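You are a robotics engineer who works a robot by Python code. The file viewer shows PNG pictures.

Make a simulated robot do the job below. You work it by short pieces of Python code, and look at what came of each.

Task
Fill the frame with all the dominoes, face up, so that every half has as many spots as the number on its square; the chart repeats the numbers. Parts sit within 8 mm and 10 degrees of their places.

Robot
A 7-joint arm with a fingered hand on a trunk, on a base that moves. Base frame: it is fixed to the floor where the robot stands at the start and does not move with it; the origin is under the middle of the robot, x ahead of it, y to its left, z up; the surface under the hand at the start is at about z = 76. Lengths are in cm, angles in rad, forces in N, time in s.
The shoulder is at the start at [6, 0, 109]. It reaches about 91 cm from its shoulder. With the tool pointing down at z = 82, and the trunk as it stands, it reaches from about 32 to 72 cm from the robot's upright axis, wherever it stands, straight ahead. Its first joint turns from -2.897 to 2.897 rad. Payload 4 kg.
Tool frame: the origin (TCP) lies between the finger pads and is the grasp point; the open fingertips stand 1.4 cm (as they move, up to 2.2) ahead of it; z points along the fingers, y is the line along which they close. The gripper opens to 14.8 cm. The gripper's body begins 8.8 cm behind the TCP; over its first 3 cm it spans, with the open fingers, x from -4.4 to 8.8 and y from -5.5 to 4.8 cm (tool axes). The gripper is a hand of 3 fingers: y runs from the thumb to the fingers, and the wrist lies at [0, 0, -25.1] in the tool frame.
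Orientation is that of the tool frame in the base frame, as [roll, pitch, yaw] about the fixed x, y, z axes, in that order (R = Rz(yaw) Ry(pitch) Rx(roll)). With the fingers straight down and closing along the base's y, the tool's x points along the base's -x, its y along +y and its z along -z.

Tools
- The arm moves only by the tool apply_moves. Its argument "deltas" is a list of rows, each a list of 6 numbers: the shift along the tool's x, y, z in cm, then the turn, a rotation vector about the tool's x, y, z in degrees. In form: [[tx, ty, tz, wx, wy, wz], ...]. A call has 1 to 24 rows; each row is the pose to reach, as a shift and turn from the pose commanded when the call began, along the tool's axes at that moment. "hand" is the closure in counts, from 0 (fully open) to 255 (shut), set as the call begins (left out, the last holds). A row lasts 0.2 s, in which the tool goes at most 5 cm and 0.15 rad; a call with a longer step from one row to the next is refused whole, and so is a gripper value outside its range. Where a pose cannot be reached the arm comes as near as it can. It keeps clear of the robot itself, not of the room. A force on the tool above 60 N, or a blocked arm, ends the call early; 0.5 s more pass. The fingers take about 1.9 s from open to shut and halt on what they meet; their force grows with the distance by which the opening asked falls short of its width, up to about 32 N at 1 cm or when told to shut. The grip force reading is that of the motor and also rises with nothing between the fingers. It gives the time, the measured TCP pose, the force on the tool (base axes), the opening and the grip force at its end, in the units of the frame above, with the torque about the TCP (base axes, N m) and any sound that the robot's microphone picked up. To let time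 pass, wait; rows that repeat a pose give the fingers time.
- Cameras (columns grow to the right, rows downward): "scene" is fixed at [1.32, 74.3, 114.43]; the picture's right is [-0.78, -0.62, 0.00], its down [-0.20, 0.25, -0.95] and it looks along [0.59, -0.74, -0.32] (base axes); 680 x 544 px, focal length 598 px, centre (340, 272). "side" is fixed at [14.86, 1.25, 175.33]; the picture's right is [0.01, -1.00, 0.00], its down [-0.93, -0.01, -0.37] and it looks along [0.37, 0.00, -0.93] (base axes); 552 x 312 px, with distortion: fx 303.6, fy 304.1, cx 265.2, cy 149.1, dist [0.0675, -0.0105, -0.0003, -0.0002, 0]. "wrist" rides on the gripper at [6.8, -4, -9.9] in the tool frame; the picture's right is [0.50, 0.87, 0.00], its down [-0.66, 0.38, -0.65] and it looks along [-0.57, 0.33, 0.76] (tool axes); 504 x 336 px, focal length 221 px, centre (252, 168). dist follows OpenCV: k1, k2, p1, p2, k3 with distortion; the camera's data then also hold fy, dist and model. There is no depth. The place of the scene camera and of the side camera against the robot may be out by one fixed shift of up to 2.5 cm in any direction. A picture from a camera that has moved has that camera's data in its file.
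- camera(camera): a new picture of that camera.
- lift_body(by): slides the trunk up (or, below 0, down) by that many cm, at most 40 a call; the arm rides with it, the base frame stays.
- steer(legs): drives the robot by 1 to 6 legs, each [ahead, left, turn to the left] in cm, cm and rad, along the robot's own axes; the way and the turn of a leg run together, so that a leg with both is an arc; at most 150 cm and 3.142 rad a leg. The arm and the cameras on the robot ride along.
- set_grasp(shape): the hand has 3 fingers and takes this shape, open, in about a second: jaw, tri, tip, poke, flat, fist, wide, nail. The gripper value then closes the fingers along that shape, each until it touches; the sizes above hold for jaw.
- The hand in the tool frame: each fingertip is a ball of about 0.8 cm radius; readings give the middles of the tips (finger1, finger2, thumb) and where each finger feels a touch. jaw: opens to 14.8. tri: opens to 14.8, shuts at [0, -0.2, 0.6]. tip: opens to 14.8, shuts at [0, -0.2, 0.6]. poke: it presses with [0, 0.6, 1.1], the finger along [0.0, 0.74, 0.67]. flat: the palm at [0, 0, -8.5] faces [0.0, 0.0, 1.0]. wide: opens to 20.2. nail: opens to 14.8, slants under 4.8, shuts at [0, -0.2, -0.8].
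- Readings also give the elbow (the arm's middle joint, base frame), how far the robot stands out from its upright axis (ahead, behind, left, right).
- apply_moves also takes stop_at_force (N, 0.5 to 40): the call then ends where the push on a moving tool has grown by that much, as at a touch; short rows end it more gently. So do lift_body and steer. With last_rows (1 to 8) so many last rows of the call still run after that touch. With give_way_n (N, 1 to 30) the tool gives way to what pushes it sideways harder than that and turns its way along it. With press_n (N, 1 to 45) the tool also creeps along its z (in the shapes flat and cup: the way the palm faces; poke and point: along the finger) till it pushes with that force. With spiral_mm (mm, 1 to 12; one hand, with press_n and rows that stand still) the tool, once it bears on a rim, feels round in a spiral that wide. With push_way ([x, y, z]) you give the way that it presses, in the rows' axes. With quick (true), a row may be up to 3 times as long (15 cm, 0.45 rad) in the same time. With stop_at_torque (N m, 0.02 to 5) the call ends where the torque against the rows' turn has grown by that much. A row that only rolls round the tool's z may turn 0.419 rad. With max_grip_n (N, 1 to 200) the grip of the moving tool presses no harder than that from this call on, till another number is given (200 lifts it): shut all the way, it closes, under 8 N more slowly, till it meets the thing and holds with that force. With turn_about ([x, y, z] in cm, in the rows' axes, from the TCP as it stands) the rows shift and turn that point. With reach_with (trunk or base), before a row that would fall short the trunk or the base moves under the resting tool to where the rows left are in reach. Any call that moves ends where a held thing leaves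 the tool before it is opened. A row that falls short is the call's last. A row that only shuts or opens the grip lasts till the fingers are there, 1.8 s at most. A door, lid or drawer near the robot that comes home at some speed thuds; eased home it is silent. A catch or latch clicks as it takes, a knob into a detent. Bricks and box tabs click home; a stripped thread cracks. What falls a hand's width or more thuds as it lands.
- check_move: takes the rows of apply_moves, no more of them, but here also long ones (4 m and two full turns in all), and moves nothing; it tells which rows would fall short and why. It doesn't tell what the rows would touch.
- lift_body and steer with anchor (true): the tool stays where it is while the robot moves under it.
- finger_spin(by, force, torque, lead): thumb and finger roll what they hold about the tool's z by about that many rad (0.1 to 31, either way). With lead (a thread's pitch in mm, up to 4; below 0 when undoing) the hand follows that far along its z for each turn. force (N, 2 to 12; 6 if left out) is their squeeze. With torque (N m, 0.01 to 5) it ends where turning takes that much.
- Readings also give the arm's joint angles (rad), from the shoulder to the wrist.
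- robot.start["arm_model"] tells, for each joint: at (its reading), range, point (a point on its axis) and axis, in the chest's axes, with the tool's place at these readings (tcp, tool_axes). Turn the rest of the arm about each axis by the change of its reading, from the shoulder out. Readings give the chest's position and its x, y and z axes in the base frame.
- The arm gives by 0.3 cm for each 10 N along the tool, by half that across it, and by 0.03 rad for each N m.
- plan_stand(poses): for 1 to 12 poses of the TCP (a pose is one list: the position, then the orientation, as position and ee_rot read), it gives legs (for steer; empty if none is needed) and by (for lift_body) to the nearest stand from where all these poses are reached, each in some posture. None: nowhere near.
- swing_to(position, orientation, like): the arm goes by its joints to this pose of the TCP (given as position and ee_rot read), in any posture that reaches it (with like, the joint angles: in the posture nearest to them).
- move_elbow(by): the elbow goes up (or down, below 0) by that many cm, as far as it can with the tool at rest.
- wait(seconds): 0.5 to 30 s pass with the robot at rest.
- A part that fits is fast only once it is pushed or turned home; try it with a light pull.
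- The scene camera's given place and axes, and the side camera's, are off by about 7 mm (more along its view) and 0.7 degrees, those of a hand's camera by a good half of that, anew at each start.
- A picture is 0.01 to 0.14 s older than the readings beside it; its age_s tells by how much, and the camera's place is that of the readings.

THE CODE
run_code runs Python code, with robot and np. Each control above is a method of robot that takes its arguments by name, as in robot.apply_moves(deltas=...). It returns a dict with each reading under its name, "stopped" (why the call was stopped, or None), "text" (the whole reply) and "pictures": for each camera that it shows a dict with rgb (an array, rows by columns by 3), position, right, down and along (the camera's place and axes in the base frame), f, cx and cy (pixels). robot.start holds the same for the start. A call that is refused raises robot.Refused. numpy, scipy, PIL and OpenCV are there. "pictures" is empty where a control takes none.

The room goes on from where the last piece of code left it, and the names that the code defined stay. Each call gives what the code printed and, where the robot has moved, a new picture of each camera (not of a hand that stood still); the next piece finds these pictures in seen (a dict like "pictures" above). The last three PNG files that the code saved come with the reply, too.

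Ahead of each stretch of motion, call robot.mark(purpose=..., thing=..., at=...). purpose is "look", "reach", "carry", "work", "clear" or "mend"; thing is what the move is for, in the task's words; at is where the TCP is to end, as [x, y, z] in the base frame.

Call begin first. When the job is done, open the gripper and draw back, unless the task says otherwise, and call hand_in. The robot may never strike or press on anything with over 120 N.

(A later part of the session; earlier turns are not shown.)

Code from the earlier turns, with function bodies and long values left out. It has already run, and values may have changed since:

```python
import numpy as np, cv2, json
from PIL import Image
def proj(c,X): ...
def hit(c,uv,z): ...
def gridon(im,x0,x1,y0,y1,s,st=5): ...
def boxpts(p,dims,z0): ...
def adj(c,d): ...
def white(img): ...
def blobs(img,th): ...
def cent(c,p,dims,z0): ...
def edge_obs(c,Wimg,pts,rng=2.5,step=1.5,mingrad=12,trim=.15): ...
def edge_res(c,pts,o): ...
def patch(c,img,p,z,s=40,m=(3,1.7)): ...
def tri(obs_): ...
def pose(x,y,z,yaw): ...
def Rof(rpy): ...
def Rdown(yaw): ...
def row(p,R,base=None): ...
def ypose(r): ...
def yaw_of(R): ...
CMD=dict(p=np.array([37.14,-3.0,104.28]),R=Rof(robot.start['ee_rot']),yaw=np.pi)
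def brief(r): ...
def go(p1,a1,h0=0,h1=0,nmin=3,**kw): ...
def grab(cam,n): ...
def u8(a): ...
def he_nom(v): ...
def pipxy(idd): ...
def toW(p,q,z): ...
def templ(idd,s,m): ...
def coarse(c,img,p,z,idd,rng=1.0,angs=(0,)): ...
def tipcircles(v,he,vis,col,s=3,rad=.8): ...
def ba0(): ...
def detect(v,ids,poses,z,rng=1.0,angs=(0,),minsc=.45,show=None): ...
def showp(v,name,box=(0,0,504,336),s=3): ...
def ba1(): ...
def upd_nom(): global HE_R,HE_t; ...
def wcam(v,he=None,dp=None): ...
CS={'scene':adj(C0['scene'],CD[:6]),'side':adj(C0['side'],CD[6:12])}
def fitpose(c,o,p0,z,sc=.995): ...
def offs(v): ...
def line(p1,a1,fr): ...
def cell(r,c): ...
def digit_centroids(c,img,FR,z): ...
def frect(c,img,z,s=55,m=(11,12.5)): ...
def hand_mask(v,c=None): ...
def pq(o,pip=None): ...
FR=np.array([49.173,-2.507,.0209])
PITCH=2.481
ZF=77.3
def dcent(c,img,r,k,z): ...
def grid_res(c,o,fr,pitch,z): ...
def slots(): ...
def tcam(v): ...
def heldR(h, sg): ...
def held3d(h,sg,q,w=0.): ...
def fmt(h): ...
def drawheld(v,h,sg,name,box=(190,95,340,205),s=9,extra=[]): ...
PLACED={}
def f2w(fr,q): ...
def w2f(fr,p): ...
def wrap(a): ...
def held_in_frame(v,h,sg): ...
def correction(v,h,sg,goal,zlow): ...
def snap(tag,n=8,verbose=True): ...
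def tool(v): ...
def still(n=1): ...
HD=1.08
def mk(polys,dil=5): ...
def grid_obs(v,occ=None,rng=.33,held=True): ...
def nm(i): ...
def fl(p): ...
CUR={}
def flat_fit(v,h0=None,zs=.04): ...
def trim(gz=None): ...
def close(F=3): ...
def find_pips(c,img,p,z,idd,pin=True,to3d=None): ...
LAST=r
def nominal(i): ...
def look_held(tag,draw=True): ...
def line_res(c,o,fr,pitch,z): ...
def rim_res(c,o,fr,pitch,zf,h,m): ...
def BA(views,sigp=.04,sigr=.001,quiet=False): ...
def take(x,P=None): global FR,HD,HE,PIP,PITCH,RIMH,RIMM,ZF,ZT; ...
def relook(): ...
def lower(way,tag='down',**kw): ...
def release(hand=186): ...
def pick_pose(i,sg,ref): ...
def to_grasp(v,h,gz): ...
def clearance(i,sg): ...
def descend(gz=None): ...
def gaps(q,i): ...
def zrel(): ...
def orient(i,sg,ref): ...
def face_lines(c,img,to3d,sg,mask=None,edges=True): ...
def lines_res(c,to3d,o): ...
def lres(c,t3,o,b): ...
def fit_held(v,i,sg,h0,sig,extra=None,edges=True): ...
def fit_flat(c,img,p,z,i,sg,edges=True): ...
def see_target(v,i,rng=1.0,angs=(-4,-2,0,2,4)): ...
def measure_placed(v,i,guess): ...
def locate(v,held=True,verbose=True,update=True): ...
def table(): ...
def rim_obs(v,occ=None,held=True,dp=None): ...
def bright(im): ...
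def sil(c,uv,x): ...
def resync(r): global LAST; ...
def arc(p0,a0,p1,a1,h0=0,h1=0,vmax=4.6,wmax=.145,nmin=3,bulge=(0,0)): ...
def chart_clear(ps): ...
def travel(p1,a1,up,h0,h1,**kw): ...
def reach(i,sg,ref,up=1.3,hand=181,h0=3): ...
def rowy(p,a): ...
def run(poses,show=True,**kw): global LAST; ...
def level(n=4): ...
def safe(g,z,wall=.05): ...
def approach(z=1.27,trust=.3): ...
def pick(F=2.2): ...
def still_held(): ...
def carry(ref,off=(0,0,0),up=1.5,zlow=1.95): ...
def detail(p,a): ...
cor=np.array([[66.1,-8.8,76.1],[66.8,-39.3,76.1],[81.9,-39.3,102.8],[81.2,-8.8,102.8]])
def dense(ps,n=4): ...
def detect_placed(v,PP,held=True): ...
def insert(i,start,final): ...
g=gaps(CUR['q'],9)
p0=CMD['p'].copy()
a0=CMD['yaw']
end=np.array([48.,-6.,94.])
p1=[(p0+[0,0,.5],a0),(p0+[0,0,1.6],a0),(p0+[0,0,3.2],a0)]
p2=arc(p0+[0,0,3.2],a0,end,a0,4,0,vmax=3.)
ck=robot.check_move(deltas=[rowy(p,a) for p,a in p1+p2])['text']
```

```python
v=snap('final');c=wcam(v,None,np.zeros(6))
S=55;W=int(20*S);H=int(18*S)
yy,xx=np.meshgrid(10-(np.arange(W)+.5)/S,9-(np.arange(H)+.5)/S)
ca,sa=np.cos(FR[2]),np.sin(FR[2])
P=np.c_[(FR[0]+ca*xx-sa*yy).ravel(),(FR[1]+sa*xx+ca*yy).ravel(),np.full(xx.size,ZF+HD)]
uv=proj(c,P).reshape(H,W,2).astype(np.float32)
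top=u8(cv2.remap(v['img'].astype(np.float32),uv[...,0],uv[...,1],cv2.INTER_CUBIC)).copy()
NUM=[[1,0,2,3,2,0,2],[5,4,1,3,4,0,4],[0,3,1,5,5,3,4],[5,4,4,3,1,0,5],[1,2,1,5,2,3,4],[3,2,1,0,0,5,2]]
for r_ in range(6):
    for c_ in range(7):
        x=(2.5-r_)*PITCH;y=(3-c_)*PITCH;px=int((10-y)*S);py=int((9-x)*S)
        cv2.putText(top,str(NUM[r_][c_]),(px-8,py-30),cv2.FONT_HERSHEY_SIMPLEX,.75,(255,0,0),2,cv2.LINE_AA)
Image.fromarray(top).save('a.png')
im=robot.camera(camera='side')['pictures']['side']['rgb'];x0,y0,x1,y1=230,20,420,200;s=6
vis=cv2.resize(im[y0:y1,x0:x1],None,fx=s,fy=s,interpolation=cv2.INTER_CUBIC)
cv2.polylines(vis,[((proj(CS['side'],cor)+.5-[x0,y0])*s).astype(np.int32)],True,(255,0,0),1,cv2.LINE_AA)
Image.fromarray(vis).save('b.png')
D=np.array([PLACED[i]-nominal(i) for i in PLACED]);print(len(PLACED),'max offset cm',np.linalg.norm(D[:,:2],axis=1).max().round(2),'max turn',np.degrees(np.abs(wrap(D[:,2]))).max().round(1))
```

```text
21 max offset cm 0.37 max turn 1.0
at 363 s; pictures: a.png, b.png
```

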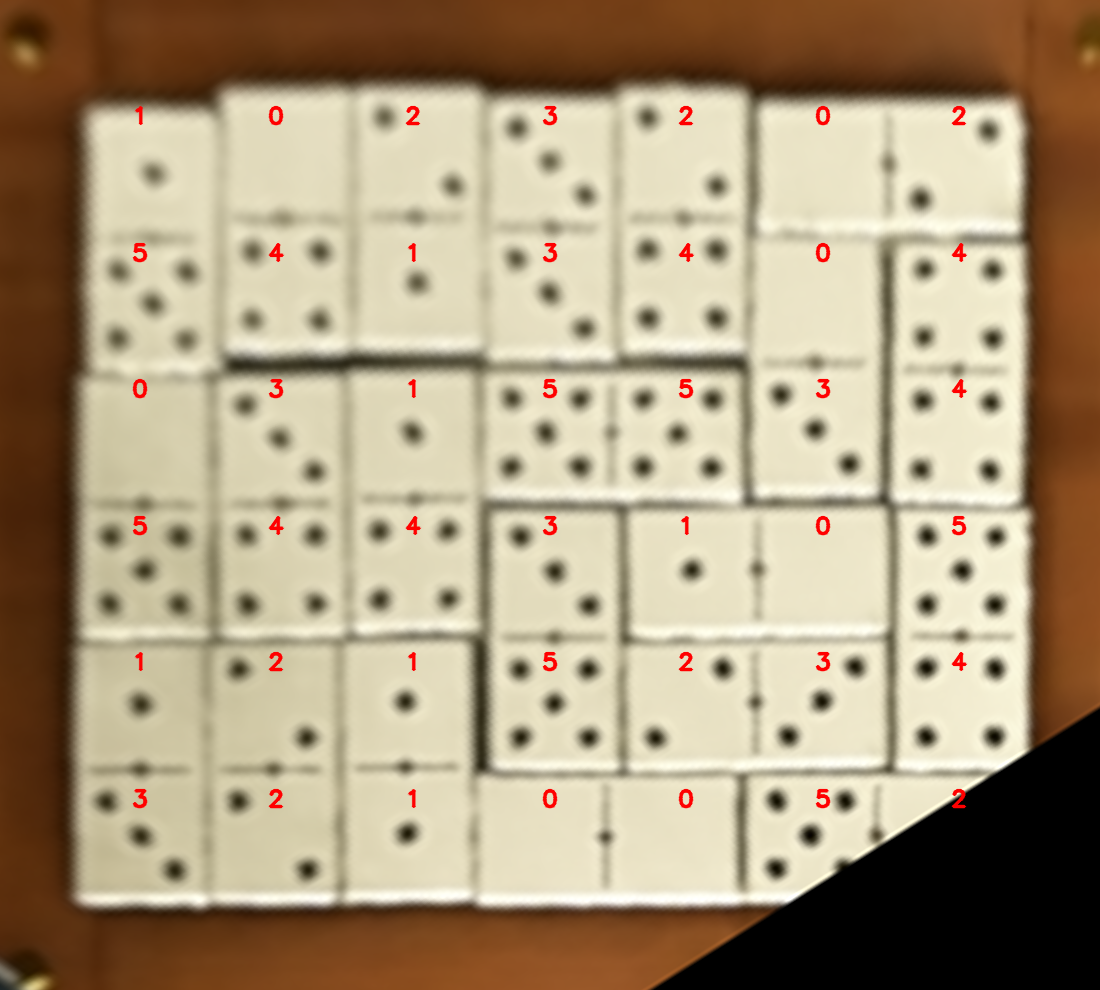

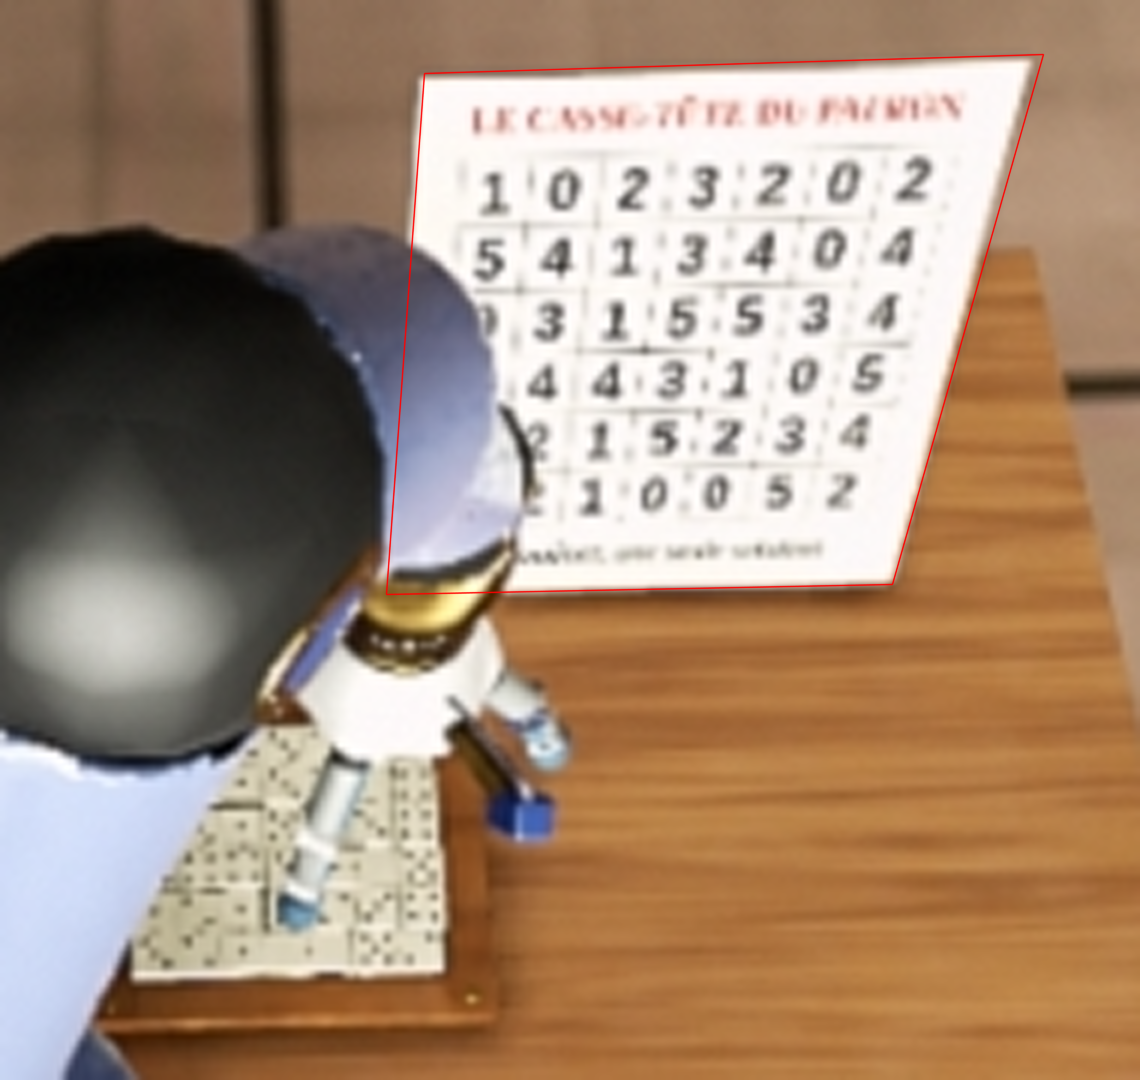

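Request:
hand_in()

```text
Handed in.
```

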